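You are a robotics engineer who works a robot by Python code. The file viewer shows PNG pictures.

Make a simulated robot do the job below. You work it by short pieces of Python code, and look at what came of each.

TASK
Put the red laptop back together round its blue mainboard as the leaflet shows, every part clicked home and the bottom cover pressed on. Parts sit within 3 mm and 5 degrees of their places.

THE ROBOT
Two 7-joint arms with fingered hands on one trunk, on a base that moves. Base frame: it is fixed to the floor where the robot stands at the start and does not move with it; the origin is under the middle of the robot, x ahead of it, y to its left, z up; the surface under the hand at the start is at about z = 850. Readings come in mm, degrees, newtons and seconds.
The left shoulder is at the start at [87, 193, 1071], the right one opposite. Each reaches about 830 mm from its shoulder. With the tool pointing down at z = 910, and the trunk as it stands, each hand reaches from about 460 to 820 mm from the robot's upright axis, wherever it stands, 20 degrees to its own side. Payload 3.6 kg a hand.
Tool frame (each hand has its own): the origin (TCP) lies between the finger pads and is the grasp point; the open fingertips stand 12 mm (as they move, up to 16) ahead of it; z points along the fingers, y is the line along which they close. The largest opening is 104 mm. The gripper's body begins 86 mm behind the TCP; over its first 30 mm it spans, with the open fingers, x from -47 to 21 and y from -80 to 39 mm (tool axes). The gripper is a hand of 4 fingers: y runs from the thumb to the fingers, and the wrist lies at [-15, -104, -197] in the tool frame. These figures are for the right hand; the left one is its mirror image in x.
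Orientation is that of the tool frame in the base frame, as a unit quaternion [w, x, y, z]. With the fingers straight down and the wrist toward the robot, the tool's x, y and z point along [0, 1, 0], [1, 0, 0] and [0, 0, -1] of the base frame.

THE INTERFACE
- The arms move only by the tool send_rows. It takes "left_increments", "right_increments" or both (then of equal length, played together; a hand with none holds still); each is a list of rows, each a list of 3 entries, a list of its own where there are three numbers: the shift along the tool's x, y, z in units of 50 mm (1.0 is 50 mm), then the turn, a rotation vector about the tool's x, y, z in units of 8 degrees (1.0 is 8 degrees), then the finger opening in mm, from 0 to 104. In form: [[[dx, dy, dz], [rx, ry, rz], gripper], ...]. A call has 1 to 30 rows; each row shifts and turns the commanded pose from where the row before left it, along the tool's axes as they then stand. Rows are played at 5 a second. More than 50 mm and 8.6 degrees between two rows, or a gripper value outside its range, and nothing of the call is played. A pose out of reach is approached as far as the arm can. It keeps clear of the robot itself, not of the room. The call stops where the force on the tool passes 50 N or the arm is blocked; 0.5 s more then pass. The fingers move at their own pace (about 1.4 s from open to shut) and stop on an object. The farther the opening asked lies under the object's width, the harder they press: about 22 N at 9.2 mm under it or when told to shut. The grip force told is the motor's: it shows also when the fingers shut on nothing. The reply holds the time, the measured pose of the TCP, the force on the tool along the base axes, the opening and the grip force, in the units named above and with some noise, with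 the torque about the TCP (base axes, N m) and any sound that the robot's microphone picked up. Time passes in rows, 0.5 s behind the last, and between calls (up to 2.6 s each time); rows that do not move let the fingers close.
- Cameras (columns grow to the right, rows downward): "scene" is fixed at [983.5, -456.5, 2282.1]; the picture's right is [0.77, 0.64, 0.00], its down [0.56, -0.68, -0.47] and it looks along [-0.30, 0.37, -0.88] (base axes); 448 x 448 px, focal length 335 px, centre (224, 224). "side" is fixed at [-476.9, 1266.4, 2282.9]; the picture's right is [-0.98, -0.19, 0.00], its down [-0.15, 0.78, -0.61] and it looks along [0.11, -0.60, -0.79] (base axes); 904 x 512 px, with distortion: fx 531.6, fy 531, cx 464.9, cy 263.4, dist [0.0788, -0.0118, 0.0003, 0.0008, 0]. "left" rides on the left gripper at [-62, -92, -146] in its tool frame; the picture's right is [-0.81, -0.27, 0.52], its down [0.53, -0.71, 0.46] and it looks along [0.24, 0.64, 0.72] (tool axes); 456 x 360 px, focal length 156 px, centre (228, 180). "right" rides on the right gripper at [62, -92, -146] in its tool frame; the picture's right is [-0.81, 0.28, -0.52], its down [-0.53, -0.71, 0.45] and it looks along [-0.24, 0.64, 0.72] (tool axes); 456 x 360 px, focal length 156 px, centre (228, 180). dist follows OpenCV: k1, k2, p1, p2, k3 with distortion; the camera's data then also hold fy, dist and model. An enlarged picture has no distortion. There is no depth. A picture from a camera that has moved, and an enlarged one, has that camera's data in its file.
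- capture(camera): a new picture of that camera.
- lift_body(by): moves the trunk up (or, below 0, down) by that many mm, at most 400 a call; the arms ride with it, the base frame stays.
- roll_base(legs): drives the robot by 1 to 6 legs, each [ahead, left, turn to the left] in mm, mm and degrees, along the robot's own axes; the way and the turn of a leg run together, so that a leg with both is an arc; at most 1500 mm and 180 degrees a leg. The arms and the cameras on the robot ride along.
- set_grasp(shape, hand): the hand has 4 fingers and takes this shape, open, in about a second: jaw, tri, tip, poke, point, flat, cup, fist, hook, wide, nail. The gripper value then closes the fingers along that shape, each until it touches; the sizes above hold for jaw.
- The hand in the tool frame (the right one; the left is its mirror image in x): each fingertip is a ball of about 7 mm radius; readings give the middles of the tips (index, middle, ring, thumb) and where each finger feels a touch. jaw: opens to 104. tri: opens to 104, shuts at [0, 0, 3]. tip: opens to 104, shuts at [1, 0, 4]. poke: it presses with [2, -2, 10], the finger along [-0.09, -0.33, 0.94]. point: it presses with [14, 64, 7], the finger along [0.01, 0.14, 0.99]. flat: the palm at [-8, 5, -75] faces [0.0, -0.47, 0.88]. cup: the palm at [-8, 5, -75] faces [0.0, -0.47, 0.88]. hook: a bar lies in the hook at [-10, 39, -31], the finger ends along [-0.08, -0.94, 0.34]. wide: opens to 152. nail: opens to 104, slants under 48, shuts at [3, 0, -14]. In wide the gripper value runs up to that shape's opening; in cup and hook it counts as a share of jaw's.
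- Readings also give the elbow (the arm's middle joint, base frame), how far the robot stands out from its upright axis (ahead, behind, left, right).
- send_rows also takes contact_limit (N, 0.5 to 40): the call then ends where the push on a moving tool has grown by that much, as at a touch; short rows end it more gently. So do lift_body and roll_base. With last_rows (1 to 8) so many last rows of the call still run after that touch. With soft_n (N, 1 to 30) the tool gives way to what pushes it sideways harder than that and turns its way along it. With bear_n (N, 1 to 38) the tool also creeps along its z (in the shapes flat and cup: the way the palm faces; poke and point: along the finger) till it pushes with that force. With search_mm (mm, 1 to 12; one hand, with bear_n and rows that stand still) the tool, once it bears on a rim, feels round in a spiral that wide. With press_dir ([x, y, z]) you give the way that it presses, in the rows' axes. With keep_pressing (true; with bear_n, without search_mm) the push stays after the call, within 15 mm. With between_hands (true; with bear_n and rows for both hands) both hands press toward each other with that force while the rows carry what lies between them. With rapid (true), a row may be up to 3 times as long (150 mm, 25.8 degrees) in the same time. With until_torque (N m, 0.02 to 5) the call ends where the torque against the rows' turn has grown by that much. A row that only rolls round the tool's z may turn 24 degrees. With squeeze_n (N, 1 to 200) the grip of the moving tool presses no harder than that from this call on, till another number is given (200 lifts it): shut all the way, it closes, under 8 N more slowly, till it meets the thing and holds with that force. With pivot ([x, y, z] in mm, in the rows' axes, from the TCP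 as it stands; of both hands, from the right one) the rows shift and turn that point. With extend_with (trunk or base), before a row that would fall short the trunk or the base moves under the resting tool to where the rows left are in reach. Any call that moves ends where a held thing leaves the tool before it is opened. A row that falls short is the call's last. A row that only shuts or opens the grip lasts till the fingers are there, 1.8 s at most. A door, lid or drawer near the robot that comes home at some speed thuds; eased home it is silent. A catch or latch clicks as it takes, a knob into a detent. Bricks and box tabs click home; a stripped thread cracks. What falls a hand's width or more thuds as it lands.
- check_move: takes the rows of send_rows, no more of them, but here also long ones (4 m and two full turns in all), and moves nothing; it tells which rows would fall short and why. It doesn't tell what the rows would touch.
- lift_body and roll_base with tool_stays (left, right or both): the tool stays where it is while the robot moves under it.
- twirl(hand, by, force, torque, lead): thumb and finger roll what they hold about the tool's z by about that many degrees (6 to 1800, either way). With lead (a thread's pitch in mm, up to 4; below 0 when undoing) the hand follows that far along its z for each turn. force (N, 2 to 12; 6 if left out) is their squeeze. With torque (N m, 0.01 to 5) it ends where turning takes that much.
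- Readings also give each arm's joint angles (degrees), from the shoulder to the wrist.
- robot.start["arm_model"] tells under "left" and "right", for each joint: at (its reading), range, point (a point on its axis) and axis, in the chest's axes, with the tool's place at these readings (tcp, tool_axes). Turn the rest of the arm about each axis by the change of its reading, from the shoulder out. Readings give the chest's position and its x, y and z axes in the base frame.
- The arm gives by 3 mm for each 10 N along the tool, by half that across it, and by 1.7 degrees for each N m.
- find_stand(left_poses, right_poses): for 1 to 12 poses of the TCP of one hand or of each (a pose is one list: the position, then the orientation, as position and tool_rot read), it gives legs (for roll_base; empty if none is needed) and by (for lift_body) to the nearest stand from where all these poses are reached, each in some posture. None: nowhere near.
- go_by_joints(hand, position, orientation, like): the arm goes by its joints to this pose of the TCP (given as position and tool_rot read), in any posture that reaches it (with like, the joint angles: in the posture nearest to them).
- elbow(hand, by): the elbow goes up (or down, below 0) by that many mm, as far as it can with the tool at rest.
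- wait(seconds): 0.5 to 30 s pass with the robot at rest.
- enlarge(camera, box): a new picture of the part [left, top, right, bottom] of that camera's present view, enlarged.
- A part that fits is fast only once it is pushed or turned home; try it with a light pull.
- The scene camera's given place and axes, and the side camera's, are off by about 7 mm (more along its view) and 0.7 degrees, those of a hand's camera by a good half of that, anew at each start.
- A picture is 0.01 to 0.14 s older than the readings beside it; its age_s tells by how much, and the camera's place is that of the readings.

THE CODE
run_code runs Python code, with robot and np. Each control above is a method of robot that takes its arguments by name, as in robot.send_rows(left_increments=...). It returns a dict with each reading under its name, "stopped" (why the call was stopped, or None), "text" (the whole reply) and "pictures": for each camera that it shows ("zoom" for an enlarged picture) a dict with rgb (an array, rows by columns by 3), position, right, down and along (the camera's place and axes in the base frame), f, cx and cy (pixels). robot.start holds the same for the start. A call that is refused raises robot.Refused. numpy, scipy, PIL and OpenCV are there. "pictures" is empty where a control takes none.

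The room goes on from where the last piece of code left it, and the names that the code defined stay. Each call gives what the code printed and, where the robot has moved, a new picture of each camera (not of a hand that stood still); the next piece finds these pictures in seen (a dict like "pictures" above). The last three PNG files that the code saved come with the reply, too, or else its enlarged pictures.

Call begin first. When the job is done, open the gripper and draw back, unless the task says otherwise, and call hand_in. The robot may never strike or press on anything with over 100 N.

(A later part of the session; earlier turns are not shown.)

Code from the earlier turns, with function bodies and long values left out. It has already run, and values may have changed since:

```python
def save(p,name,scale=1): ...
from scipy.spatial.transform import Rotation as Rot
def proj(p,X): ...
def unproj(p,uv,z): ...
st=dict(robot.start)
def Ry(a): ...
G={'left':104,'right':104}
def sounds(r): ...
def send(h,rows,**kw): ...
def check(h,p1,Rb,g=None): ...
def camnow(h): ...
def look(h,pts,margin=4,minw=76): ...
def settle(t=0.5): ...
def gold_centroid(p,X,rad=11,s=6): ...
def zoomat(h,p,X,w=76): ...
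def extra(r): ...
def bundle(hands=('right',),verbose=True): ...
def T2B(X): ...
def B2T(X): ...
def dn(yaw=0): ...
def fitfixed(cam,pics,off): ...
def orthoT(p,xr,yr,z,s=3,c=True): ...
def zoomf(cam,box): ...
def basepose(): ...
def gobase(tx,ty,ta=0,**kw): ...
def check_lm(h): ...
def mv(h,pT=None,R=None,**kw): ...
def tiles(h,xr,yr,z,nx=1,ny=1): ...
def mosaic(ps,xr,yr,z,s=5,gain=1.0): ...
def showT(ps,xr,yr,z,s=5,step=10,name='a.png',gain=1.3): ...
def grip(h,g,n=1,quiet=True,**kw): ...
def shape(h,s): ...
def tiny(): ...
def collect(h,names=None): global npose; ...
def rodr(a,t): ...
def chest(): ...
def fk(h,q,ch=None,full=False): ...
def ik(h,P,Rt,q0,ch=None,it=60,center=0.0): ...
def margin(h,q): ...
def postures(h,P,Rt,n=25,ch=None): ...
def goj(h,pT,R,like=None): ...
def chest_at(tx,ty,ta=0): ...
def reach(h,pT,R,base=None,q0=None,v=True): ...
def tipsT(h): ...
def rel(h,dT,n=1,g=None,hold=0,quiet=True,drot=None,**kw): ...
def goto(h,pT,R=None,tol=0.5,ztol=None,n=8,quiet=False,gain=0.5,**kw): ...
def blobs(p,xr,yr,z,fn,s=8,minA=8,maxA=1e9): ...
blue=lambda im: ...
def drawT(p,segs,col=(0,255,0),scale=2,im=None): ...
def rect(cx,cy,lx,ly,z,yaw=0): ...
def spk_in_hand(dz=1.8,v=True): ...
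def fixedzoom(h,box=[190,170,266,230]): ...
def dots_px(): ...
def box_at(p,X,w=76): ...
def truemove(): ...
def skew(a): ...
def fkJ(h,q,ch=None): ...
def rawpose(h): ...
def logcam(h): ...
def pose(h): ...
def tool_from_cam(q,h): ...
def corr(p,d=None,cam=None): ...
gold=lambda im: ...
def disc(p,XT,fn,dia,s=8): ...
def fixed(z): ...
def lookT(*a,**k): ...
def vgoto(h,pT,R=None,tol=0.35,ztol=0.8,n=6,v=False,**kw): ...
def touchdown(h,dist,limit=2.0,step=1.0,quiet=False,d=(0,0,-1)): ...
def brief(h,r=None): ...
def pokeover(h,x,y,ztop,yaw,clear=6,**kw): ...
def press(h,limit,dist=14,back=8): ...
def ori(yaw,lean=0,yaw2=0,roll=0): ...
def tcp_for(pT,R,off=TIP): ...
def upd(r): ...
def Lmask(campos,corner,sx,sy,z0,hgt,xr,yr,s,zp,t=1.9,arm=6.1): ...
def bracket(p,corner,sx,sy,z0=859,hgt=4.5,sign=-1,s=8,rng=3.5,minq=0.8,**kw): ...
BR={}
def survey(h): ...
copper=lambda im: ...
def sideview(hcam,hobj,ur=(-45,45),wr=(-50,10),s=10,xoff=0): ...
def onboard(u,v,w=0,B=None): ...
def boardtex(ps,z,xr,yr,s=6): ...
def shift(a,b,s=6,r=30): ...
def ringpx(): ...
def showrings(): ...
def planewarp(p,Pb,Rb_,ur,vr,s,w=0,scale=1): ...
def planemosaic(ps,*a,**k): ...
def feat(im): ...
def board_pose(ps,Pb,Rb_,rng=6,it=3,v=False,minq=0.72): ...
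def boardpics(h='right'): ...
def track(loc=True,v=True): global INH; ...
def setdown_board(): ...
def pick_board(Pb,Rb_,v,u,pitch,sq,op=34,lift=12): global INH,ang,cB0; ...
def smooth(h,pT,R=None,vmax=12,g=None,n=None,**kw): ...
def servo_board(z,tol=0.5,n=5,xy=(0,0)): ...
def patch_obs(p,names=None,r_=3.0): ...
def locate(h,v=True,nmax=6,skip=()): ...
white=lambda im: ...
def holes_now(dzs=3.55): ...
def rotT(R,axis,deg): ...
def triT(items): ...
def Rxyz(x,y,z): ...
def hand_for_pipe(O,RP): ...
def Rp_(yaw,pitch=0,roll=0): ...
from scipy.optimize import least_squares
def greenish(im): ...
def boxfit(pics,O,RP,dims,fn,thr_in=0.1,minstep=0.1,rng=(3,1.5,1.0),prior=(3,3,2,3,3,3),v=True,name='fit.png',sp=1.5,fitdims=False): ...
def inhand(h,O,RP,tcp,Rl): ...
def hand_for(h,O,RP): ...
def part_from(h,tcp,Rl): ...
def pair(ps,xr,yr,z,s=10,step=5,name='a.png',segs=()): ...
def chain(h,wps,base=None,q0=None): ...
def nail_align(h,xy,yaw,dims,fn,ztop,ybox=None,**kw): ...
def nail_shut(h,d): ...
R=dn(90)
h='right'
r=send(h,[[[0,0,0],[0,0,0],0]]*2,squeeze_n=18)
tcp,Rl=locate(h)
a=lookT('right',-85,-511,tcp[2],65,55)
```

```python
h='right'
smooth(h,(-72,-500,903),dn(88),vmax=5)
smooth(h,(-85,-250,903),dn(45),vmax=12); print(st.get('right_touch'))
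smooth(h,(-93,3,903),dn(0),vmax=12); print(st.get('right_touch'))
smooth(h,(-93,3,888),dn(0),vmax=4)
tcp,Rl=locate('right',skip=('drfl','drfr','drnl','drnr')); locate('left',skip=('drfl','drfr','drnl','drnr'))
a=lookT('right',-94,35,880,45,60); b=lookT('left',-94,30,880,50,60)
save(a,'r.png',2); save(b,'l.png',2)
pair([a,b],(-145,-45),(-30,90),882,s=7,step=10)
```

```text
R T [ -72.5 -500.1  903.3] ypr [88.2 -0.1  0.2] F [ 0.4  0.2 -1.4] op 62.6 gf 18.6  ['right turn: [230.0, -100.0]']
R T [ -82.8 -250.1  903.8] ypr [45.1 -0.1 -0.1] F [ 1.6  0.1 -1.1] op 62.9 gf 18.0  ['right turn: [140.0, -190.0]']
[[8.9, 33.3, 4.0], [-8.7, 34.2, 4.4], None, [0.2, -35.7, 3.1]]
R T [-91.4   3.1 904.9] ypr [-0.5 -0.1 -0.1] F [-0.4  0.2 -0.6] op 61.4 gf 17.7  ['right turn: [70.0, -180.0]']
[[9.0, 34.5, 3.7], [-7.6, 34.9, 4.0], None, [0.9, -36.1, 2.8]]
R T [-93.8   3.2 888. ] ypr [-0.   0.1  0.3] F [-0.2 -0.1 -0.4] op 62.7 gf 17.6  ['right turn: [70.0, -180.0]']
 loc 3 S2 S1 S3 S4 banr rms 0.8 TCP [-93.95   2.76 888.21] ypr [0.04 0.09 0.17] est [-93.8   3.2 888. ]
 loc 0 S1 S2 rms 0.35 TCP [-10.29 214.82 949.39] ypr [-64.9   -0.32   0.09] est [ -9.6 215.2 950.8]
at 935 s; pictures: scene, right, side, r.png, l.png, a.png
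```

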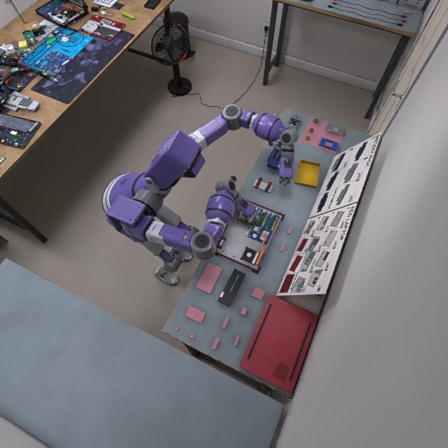

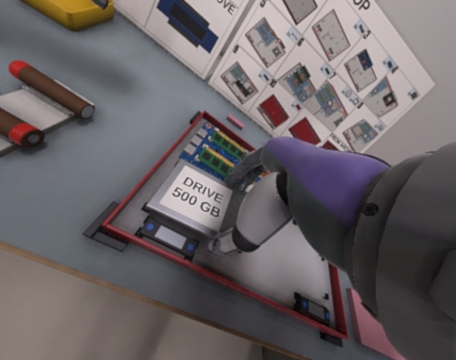

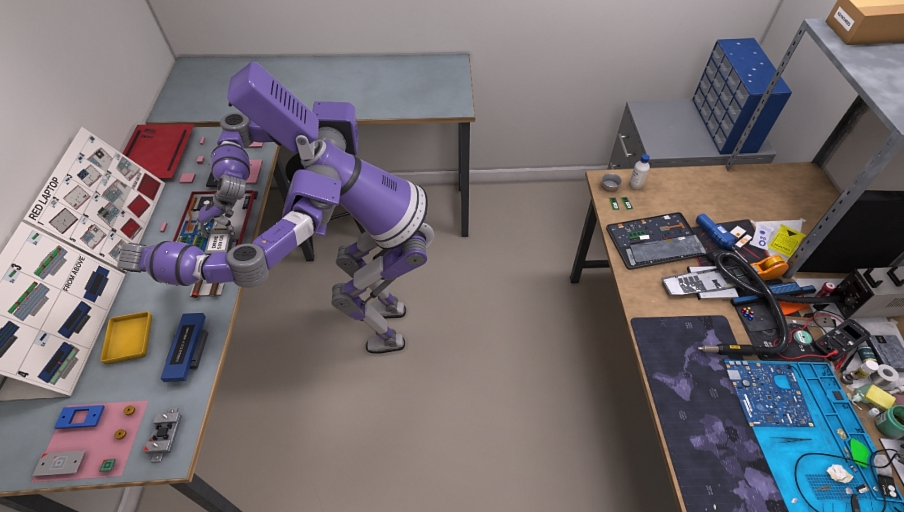

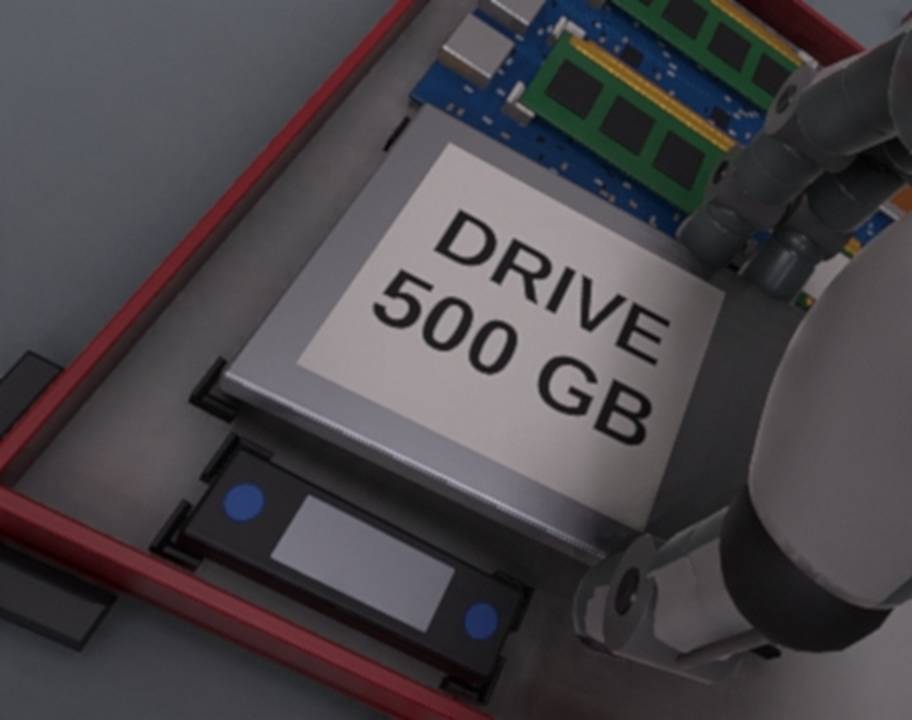

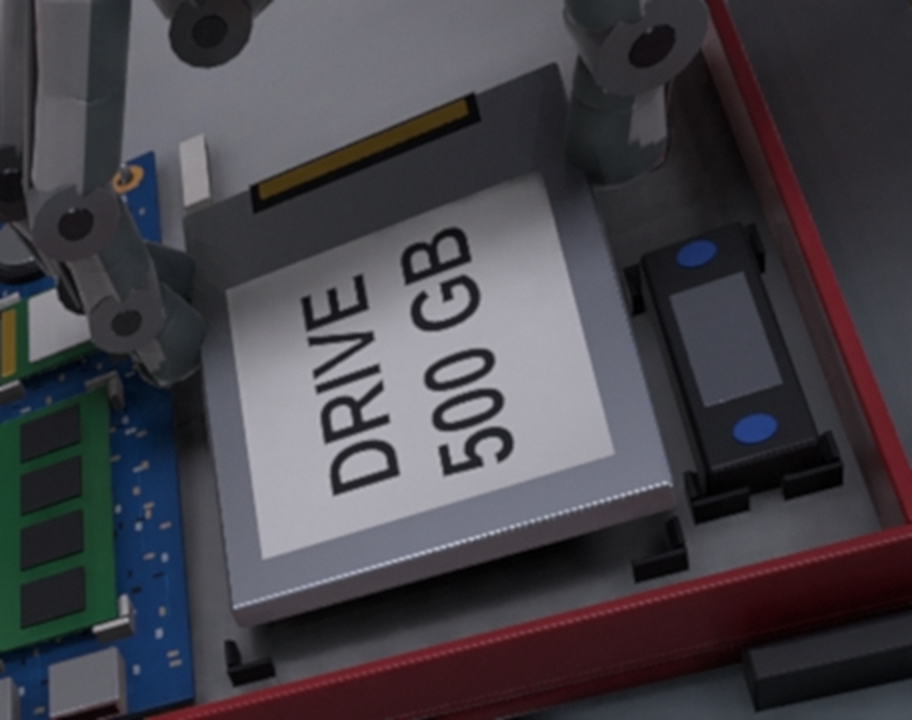

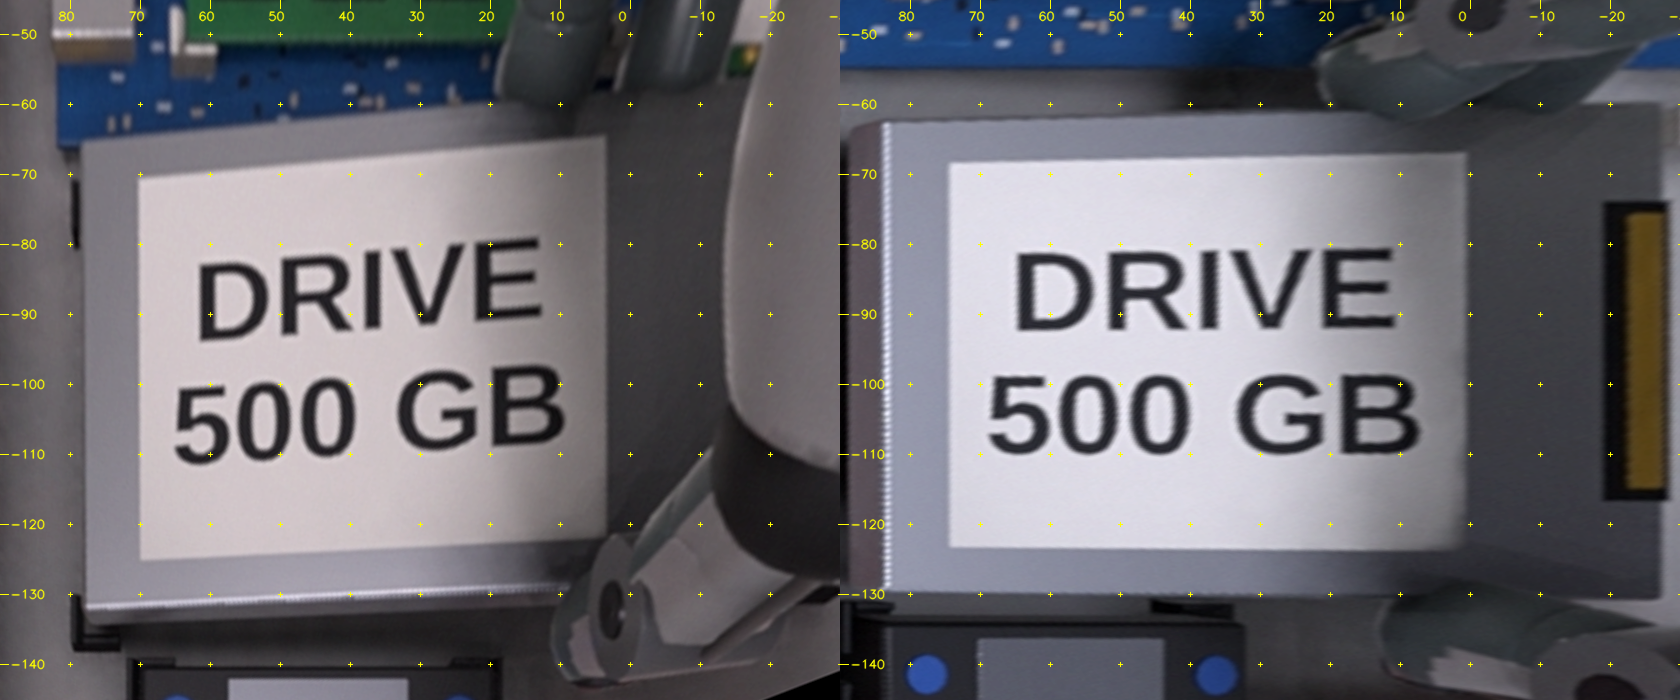

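```python
def ptfit(items,O,RP,v=True):
    "items: (pic, local xyz, (x,y) read in ortho, zplane)"
    obs=[(corr(p_),np.array(L,float),xy,z) for p_,L,xy,z in items]
    def res(x):
        R_=Rot.from_rotvec(x[3:]).as_matrix()@RP; out=[]
        for c,L,xy,z in obs:
            X=O+x[:3]+R_@L; out+=list(B2T(unproj(c,proj(c,T2B(X)),z))[:2]-np.array(xy))
        return np.array(out)
    s=least_squares(res,np.zeros(6),loss='soft_l1',f_scale=0.3,x_scale=[1,1,1,.02,.02,.02])
    O2=O+s.x[:3]; R2=Rot.from_rotvec(s.x[3:]).as_matrix()@RP
    if v: print('fit',O2,'rpy',np.round(Rot.from_matrix(R2).as_euler('xyz',degrees=True),2),'res',np.round(s.fun,1))
    return O2,R2
DL={'FL':(28.1,41.1,0),'FR':(28.1,-24.9,0),'NR':(-28.1,-24.9,0),'NL':(-28.1,41.1,0),'fl':(34.4,49.45,0),'nl':(-34.4,49.45,0),'nr':(-34.4,-49.45,0),'fr':(34.4,-49.45,0)}
ra={'FL':(-70.7,70.3),'FR':(-64.6,3.5),'NR':(-122.0,3.4),'NL':(-125,70.0),'fl':(-65.2,78.3),'nl':(-131.7,77.7)}
lb={'FL':(-68.3,74.4),'FR':(-66.9,0.6),'NR':(-123.6,0.9),'NL':(-123.2,74.4),'fl':(-62.7,83.0),'nl':(-129.7,83.2),'nr':(-130.6,-27.3),'fr':(-59.7,-27.4)}
O,RP=ptfit([(a,DL[k],v,882) for k,v in ra.items()]+[(b,DL[k],v,882) for k,v in lb.items()],np.array([-94,29,882.]),np.eye(3))
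ptfit([(a,DL[k],v,882) for k,v in ra.items()],O,RP)
ptfit([(b,DL[k],v,882) for k,v in lb.items()],O,RP)
for k in ('fl','nl','nr','fr'): print(k,O+RP@(np.array(DL[k])+[0,0,-6.8]))
print(tipsT('right'))
tiny()
```

```text
fit [-95.45  29.43 882.22] rpy [-6.16 -0.26  0.23] res [ 0.1 -0.1 -0.2  0.1 -0.3  0.  -0.4  0.   0.  -0.  -0.2  0.3  0.1 -0.2  0.2  0.3 -0.1  0.1 -0.1 -0.2  0.5  0.2  0.3 -0.1  0.3 -0.2  0.1 -0.2]
fit [-95.14  29.39 882.11] rpy [-6.28 -0.06  0.28] res [ 0.1 -0.1 -0.   0.1  0.1 -0.  -0.2 -0.1 -0.  -0.1  0.   0.2]
fit [-95.58  29.15 881.93] rpy [-6.23 -0.33  0.27] res [-0.1 -0.2  0.   0.3 -0.2  0.2 -0.3 -0.1  0.3  0.2  0.2 -0.   0.2 -0.1 -0.1 -0.2]
fl [-61.2   78.01 870.31]
nl [-130.     77.73  870.01]
nr [-129.64  -20.6   880.61]
fr [-60.85 -20.32 880.92]
[[ -54.01   12.11  884.08]
 [ -54.81   -4.59  883.89]
 [ -98.12  -22.06  953.75]
 [-134.41    3.13  884.64]]
at 935 s; pictures: t.png
```

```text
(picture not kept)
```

```python
h='right'
for k in ('drfl','drfr','drnl','drnr'): BRX=globals().setdefault('BRX',{}); BRX[k]=BR.pop(k)
inhand(h,O,RP,tcp,Rl)
RPt=Rxyz(-6.2,0,0)
Lb=RPt@np.array([0,49.45,-6.8])
Ot=np.array([-93.67,79.1-Lb[1],865.5-Lb[2]]); tp,Rt=hand_for(h,Ot,RPt); print(Ot,tp)
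vgoto(h,tp,Rt,tol=0.3,contact_limit=2)
tcp,Rl=locate('right'); locate('left')
a=lookT('right',-94,45,875,45,50); b=lookT('left',-94,30,875,50,60)
zc=876
pair([a,b],(-145,-45),(-30,90),zc,s=7,step=10)
save(b,'l.png',2)
print(part_from(h,tcp,Rl)[0])
```

```text
[-93.67  30.67 877.6 ] [-92.25   3.99 883.6 ]
 vgoto it 6 marks 7 TCP [-92.21   2.94 883.5 ] err [-0.05  1.05  0.1 ] rot [-0.05  0.27  0.33] F [0.6, -0.1, -0.6]
 loc 4 S2 S1 S3 rms 0.79 TCP [-92.2    2.94 883.5 ] ypr [-0.52  0.07  0.17] est [-91.3   3.5 883.2]
 loc 0 S1 S2 rms 0.33 TCP [-10.28 214.7  949.4 ] ypr [-64.9   -0.32   0.08] est [ -9.7 215.1 950.8]
[-93.44  29.63 877.52]
at 939 s; pictures: scene, right, side, a.png, l.png
```

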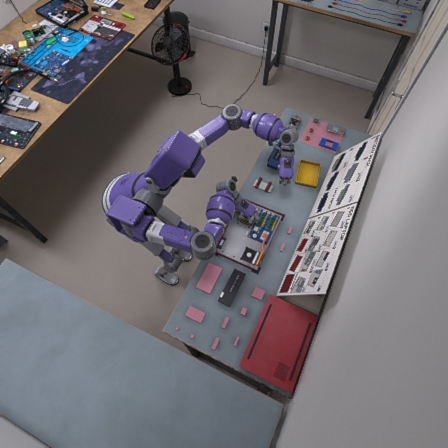

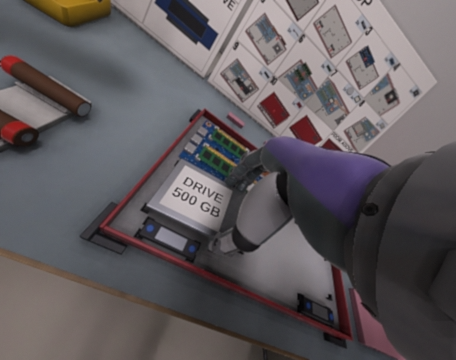

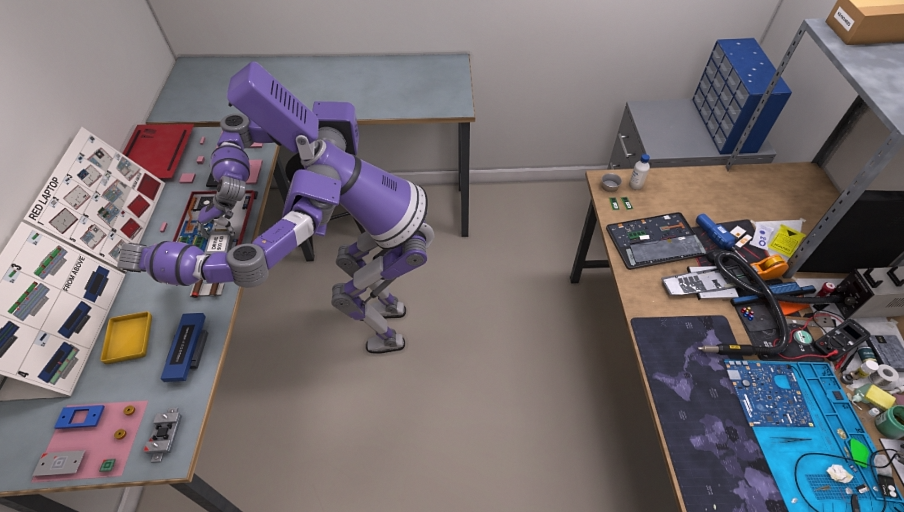

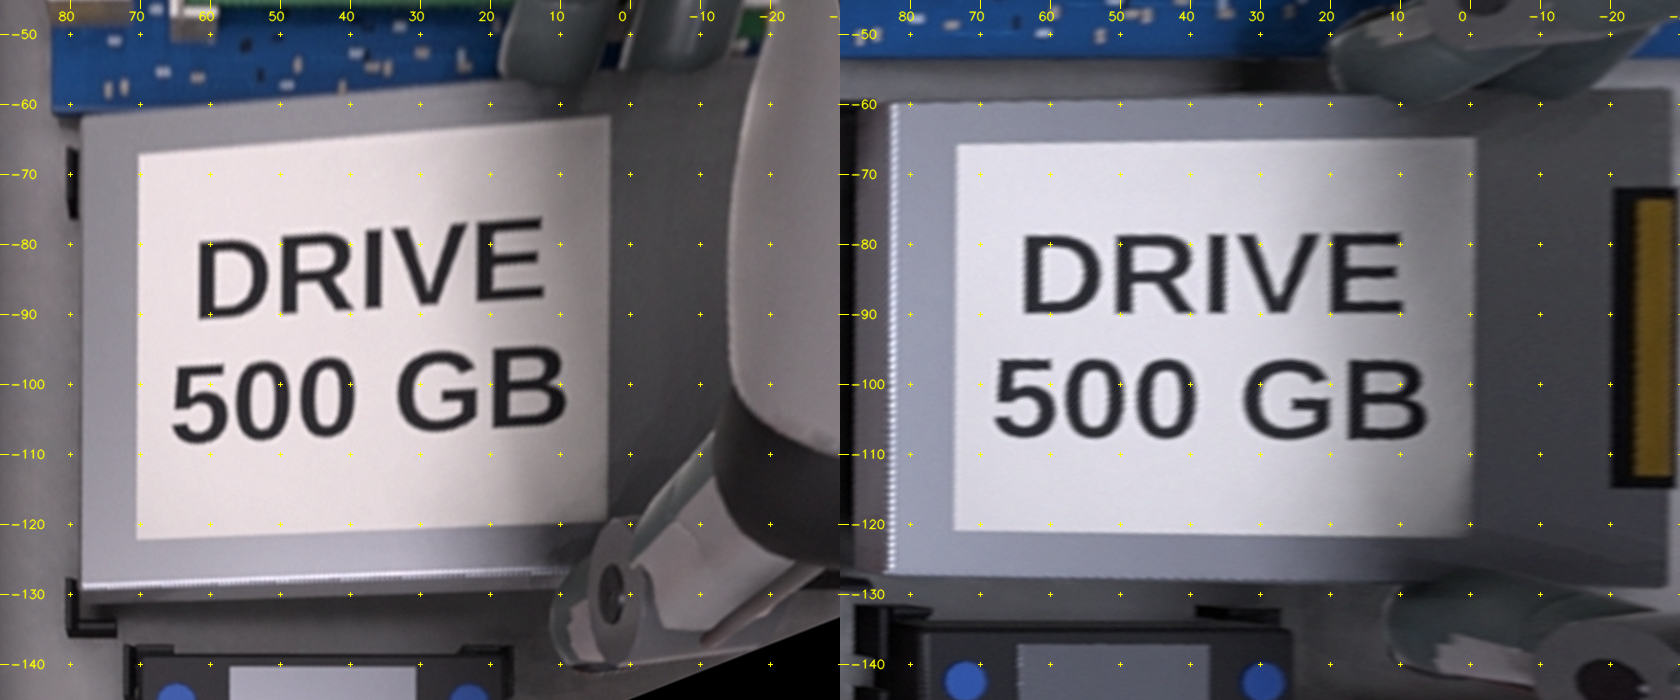

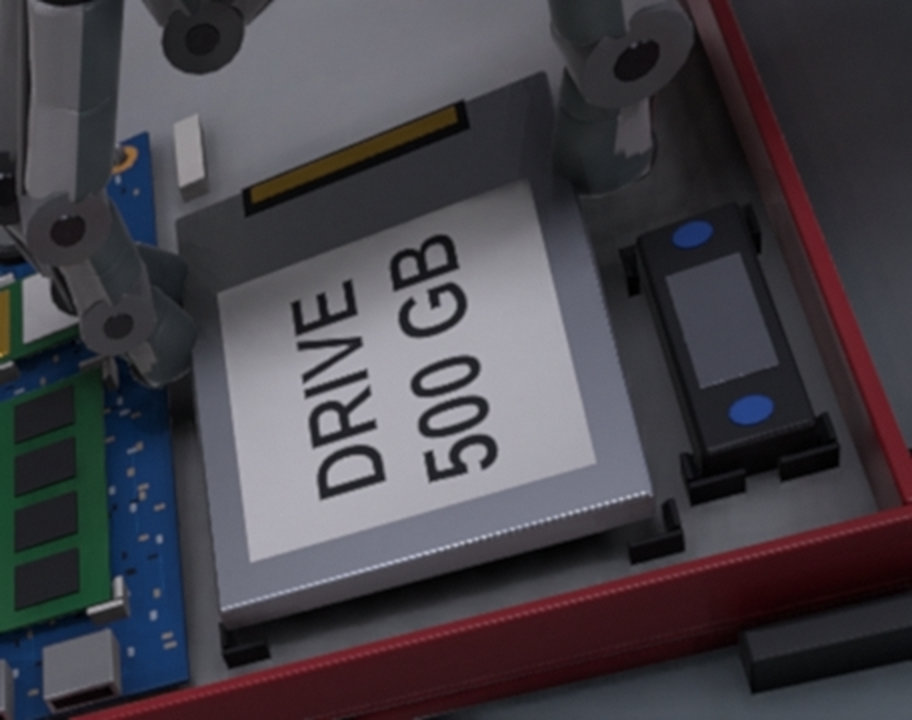

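```python
ra={'FL':(-67.1,70.2),'FR':(-61.6,2.9),'NR':(-119.5,3.3),'NL':(-122.1,70.5),'fl':(-61.7,78.2),'nl':(-128.8,78.3)}
lb={'FL':(-65.7,73.3),'FR':(-64.8,-0.9),'NR':(-122,-0.4),'NL':(-120.8,73.7),'fl':(-59.8,82.1),'nl':(-127.1,82.6),'nr':(-129,-28.0),'fr':(-57.5,-28.6)}
O,RP=ptfit([(a,DL[k],v,zc) for k,v in ra.items()]+[(b,DL[k],v,zc) for k,v in lb.items()],O,RP)
for k in ('fl','nl','nr','fr'): print(k,O+RP@(np.array(DL[k])+[0,0,-6.8]))
pair([a,b],(-140,-50),(62,92),863.5,s=10,step=5,segs=[(-128.95,-20.7,-58.4,79.95)])
```

```text
fit [-93.26  29.62 877.37] rpy [-6.25 -0.15 -0.3 ] res [-0.2  0.  -0.4  0.1 -0.3  0.1 -0.3  0.  -0.   0.1 -0.1  0.3  0.2 -0.2  0.3  0.4  0.2  0.4 -0.1 -0.2  0.4 -0.1  0.1 -0.1  0.4 -0.6 -0.1 -0.6]
fl [-58.57  77.86 865.32]
nl [-127.37   78.22  865.14]
nr [-127.92  -20.09  875.91]
fr [-59.12 -20.45 876.09]
at 939 s; pictures: a.png
```

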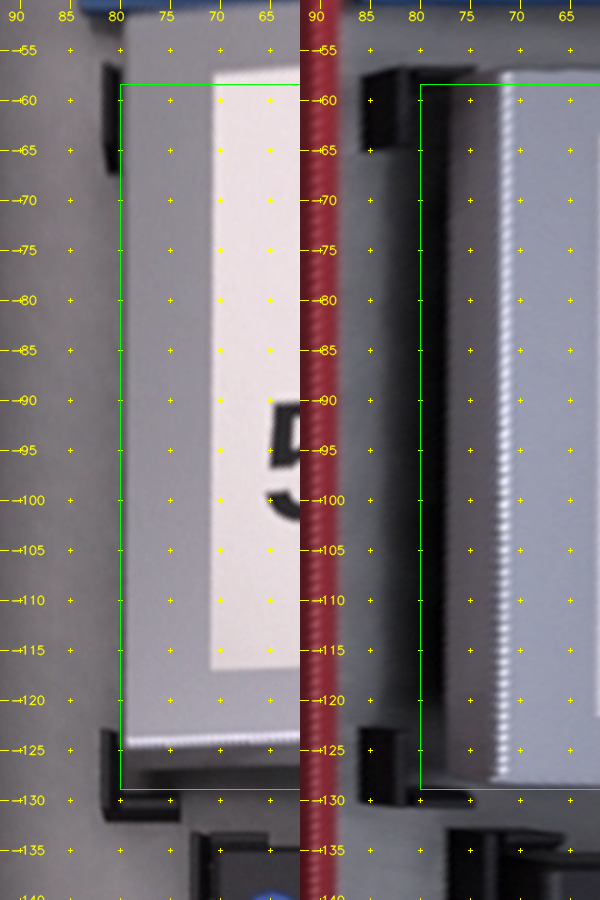

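```python
h='right'
inhand(h,O,RP,tcp,Rl)
Ot=np.array([-93.67,79.0-Lb[1],864.2-Lb[2]]); tp,Rt=hand_for(h,Ot,RPt); print(Ot,tp)
vgoto(h,tp,Rt,tol=0.3,contact_limit=2,n=8)
touchdown(h,3,limit=2,step=0.7)
t2,R2=locate(h); print(part_from(h,t2,R2)[0])
if np.abs(t2-tp)[:2].max()>0.45:
    vgoto(h,[tp[0],tp[1],t2[2]],Rt,tol=0.35,n=3,contact_limit=3)
touchdown(h,7,limit=2.5,step=0.7)
tcp,Rl=locate(h); print(part_from(h,tcp,Rl)[0], st.get('right_touch'))
a=lookT('right',-94,45,870,45,50); b=lookT('left',-94,30,870,50,60)
save(a,'r.png',2); save(b,'l.png',2)
zc=870
pair([a,b],(-145,-45),(-30,90),zc,s=7,step=10)
```

```text
[-93.67  30.57 876.3 ] [-92.45   3.89 882.4 ]
 vgoto it 8 marks 8 TCP [-92.09   4.82 882.04] err [-0.36 -0.93  0.36] rot [-0.07 -0.03  0.18] F [-0.1, -0.1, -1.4]
R T [-91.3   4.9 879.7] ypr [-0.3  0.3  0.4] F [ 0.1  0.3 -0.3] op 62.7 gf 17.8  ['right turn: [60.0, -180.0]']
 loc 5 S2 S1 S3 rms 0.79 TCP [-91.65   3.87 879.93] ypr [-0.32  0.2   0.28] est [-91.3   4.9 879.7]
[-92.81  30.56 873.86]
 vgoto it 3 marks 8 TCP [-92.47   3.23 880.02] err [ 0.01  0.66 -0.1 ] rot [-0.14 -0.03  0.15] F [0.1, 0.1, -0.8]
R T [-92.1   4.6 872.2] ypr [-0.2  0.3  0.4] F [-0.1 -0.7  0.1] op 61.6 gf 18.2  ['right turn: [60.0, -180.0]']
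 loc 5 S2 S1 S3 rms 0.88 TCP [-92.41   3.83 872.98] ypr [-0.27  0.29  0.45] est [-92.1   4.6 872.2]
[-93.61  30.54 866.99] [[8.9, 34.0, 3.0], [-8.9, 33.9, 3.9], None, [0.1, -35.3, 2.2]]
at 950 s; pictures: scene, right, side, r.png, l.png, a.png
```

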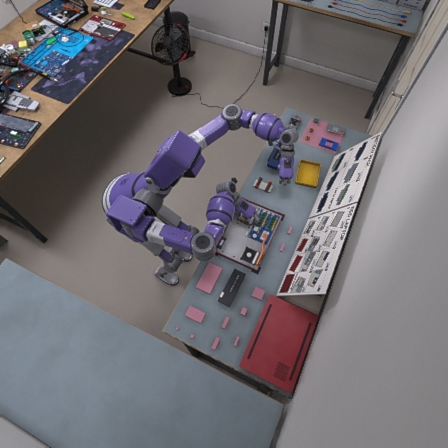

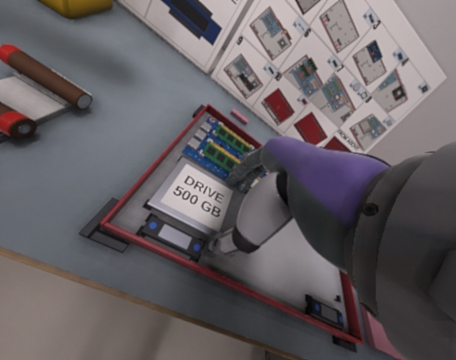

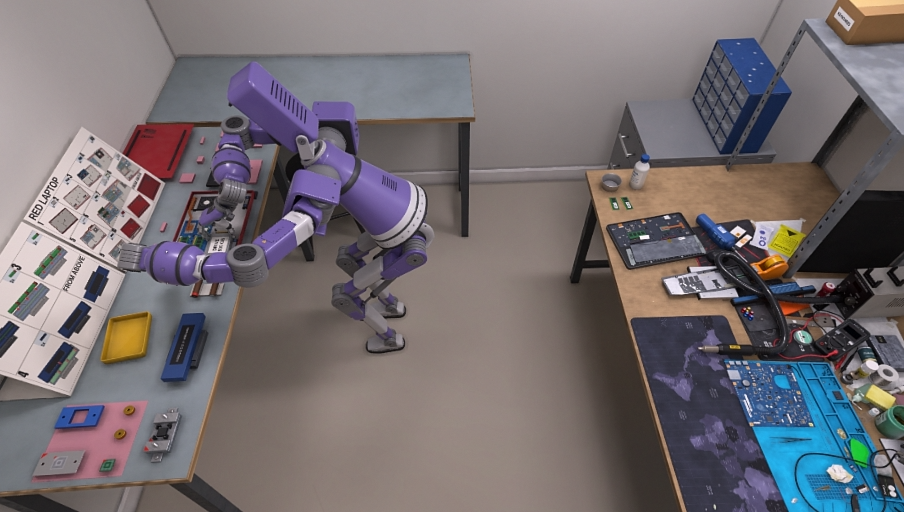

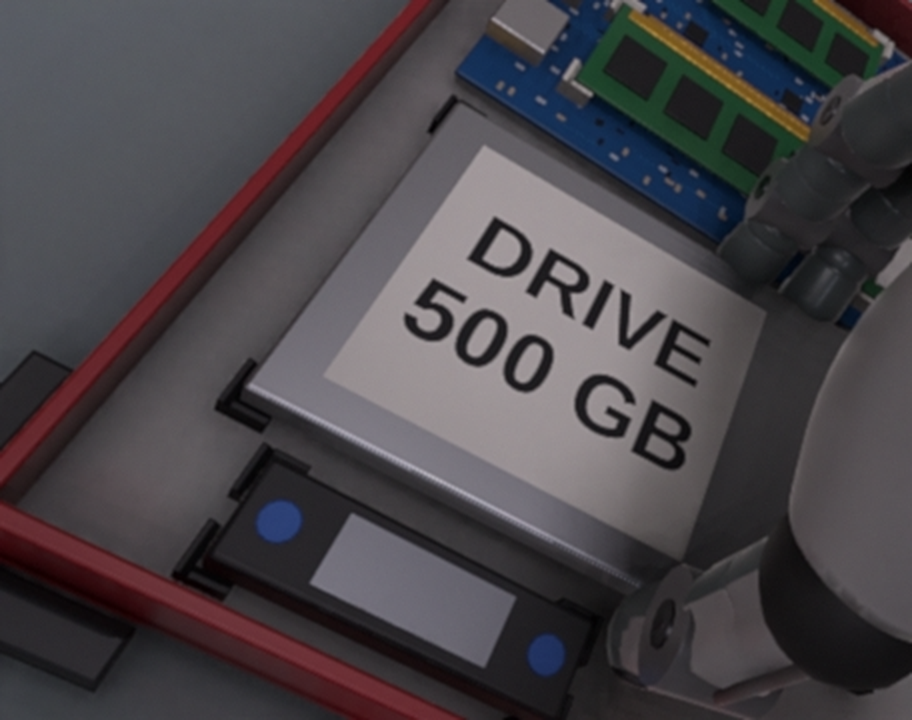

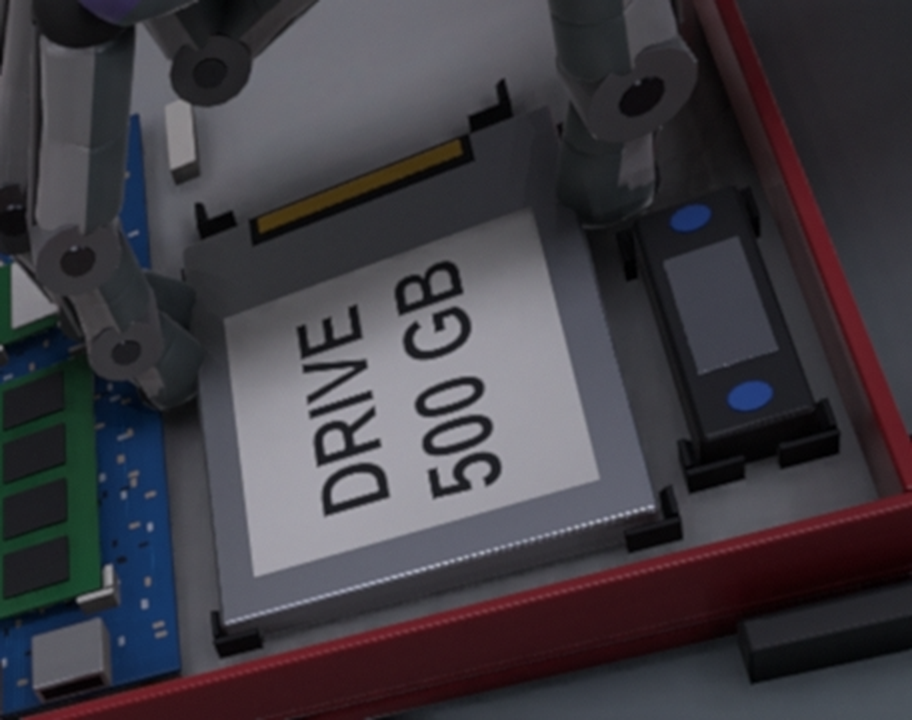

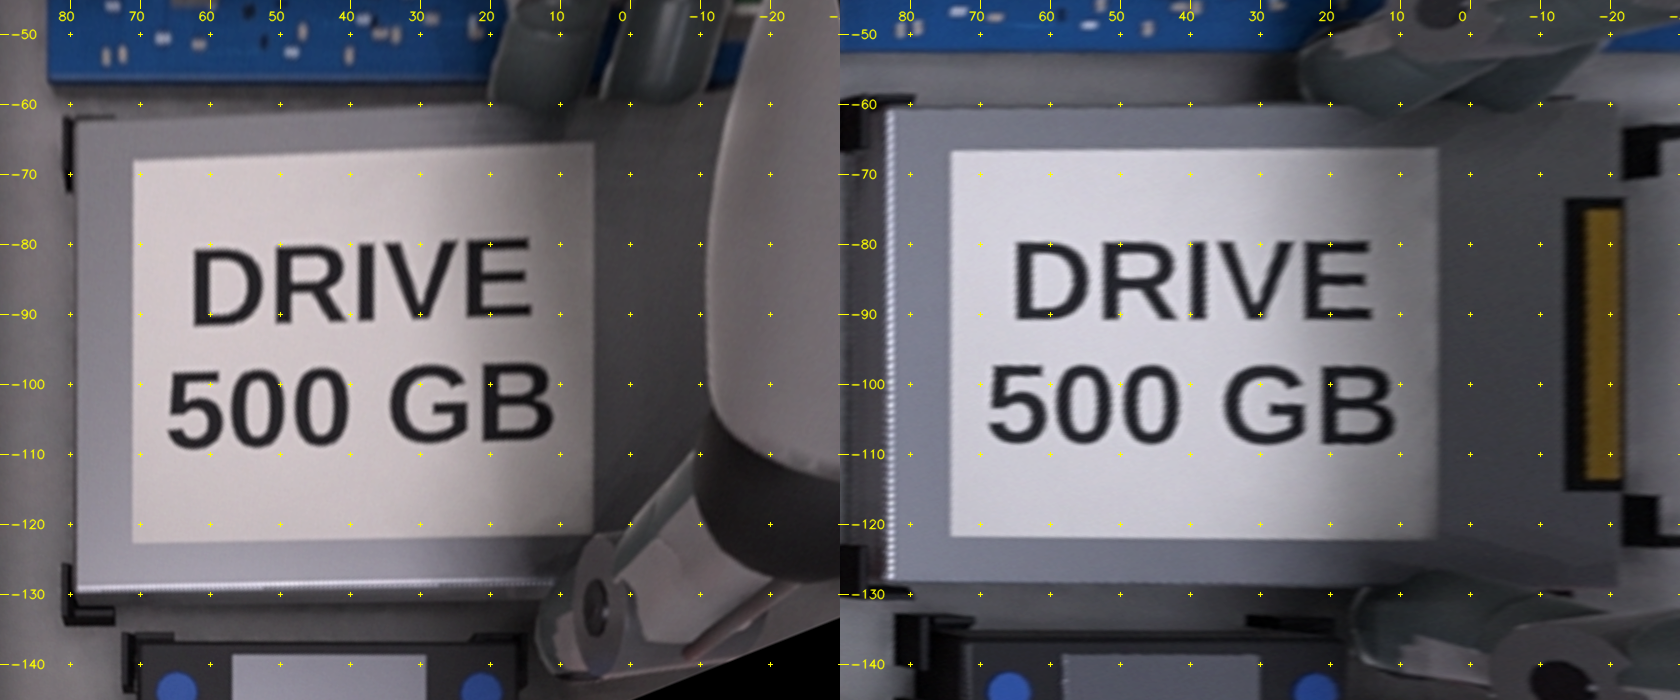

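```python
h='right'
touchdown(h,5,limit=3,step=0.7)
tcp,Rl=locate(h); print(st.get('right_touch'))
b=lookT('left',-94,30,868,50,60); save(b,'l0.png',2)
r=send(h,[[[0,0,0],[0,0,0],72]]*2); G[h]=72; brief(h,r)
rel(h,(0,0,25),n=5)
mv(h,(-94,-30,945),dn(0),step=15)
shape(h,'poke'); G[h]=0; grip(h,0,2)
locate(h)
a=lookT('right',-94,30,866,45,60); b=lookT('left',-94,30,866,50,60)
pair([a,b],(-145,-45),(-30,90),866,s=7,step=10,segs=[(-128.95,-20.7,-58.4,79.95)])
save(b,'l1.png',2)
```

```text
R T [-92.6   4.  871.5] ypr [-0.2  0.2  0.4] F [-0.4 -0.2  0.8] op 61.5 gf 18.4 STOP stopped in row 6 (right hand): the force on the tool changed by as much as was asked; the commanded  ['right turn: [70.0, -180.0]']
 loc 5 S2 S1 S3 rms 0.81 TCP [-92.79   3.53 872.09] ypr [-0.28  0.12  0.4 ] est [-92.6   4.  871.5]
[[7.8, 35.6, 3.6], [-9.3, 35.2, 4.4], None, [-0.3, -35.5, 4.0]]
R T [-94.7   4.8 872.6] ypr [-0.3  0.2  0.3] F [-7.7 -1.1  2.6] op 73.4 gf 0.0  ['right turn: [70.0, -180.0]']
R T [-94.6 -30.2 947.8] ypr [ 0.1 -0.1  0.1] F [0.1 0.3 0.5] op 71.5 gf 0.1  ['right turn: [110.0, -200.0]']
 loc 9 S2 banl S1 rms 0.6 TCP [-94.87 -30.45 946.94] ypr [ 0.12 -0.   -0.01] est [-94.6 -29.8 946.9]
at 958 s; pictures: scene, right, side, l0.png, a.png, l1.png
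```

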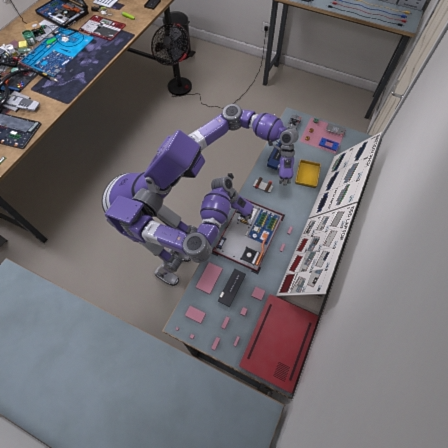

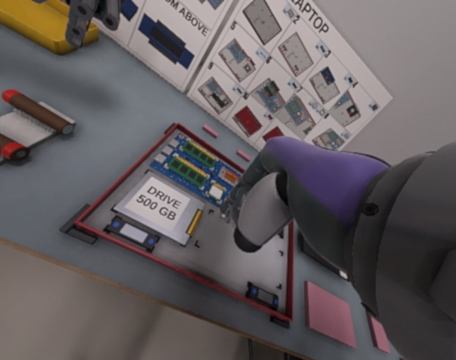

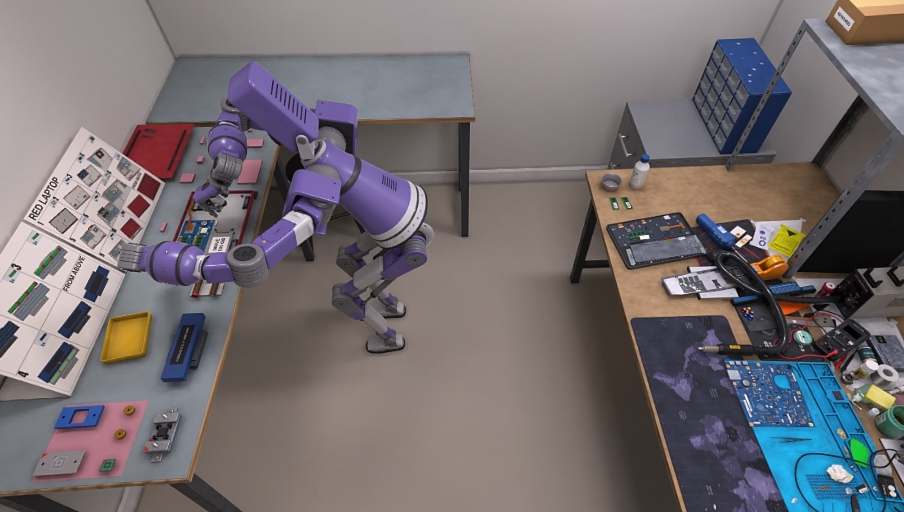

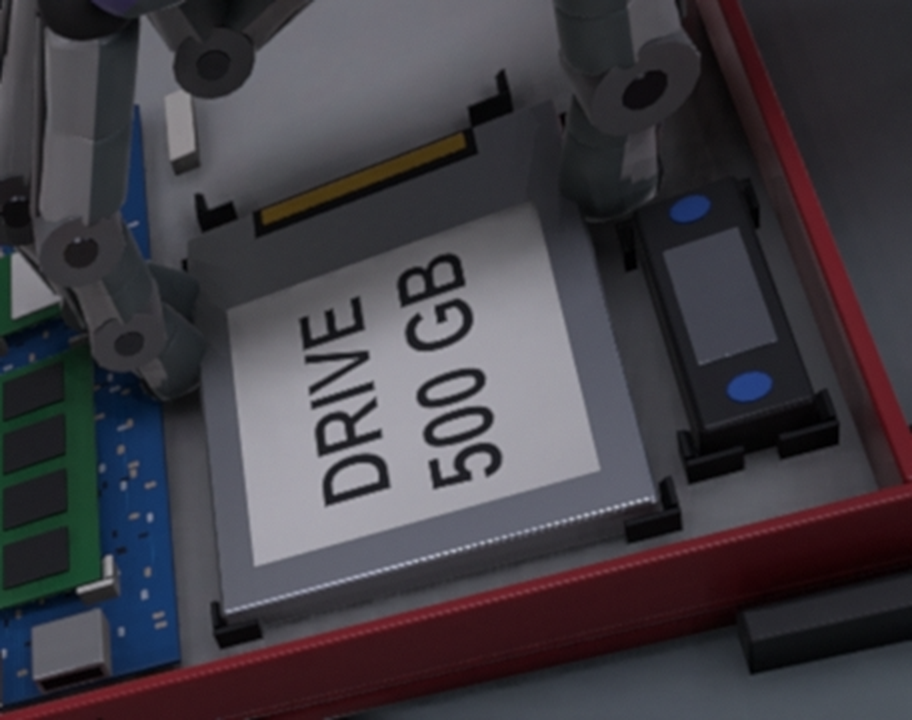

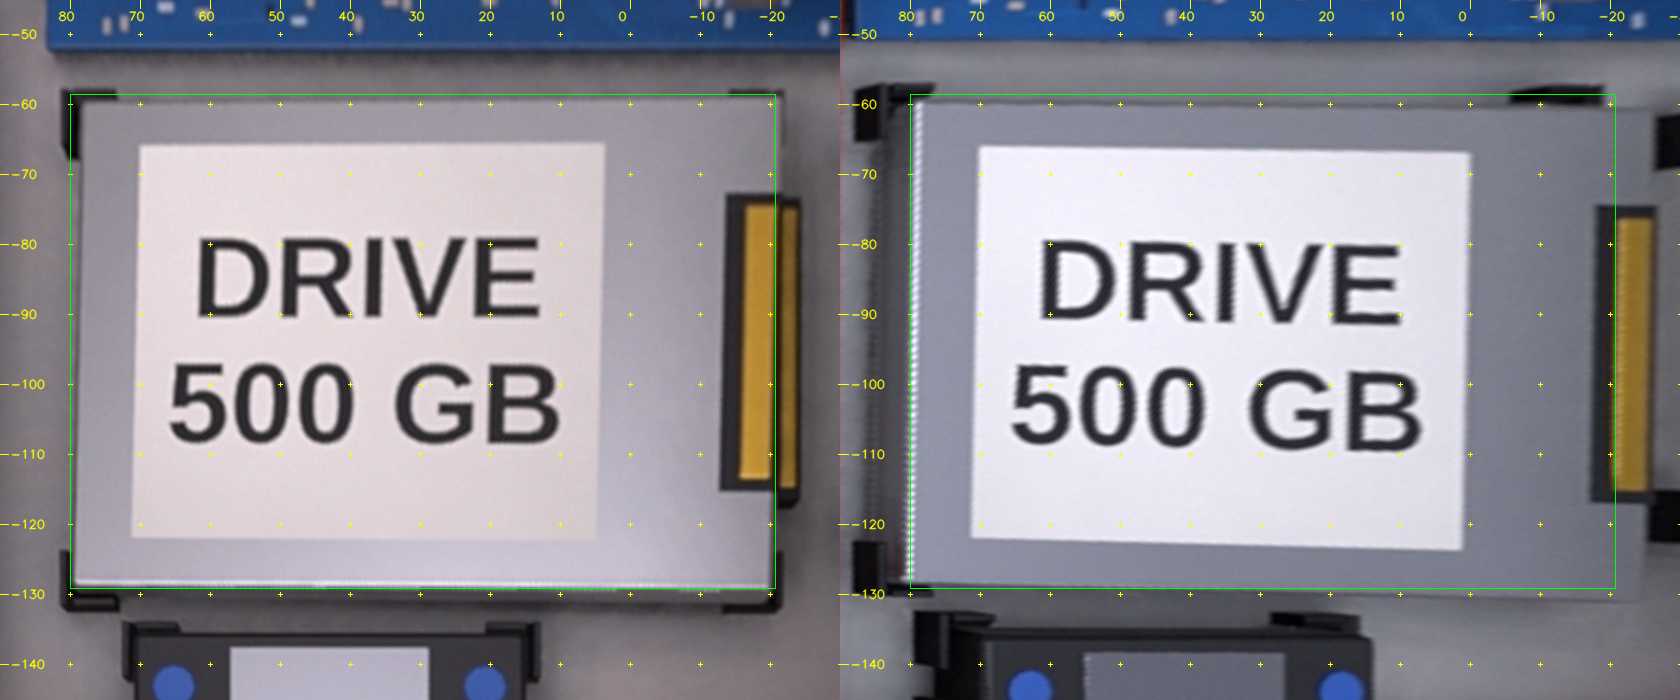

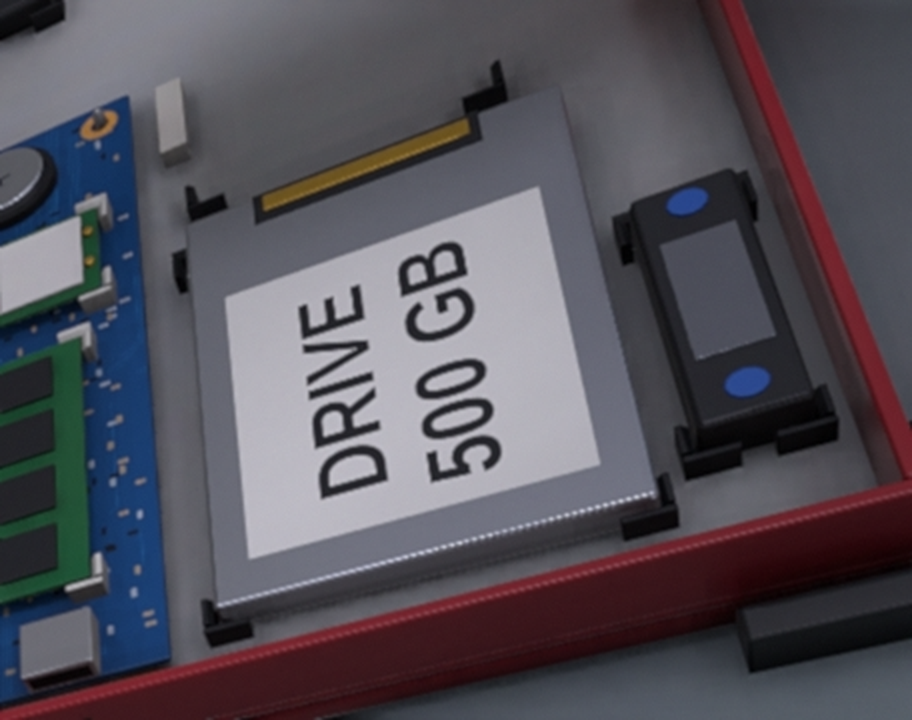

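```python
h='right'
pokeover(h,-95,-3,869.5,0)
touchdown(h,10,limit=2.5,step=1.0)
p0=B2T(pose(h)[0])
r=rel(h,(2.5,0.6,0),n=6,bear_n=3,press_dir=[0,0,1],quiet=False)
print(p0,B2T(pose(h)[0]))
b=lookT('left',-94,30,866,50,60); save(b,'l1.png',2)
```

```text
R T [-94.2  -5.7 880.1] ypr [ 0.   0.  -0.1] F [1.  0.1 0. ] op 0.2 gf 0.1 STOP stopped in row 7 (right hand): the force on the tool changed by as much as was asked; the commanded  ['right turn: [70.0, -190.0]']
R T [-92.7  -4.3 878. ] ypr [ 0.1 -0.  -0.1] F [ 0.8  0.  -0.1] op 0.2 gf 0.1  ['right turn: [70.0, -190.0]']
[-94.21  -5.65 880.07] [-92.72  -4.27 877.97]
at 963 s; pictures: scene, right, side, l1.png
```

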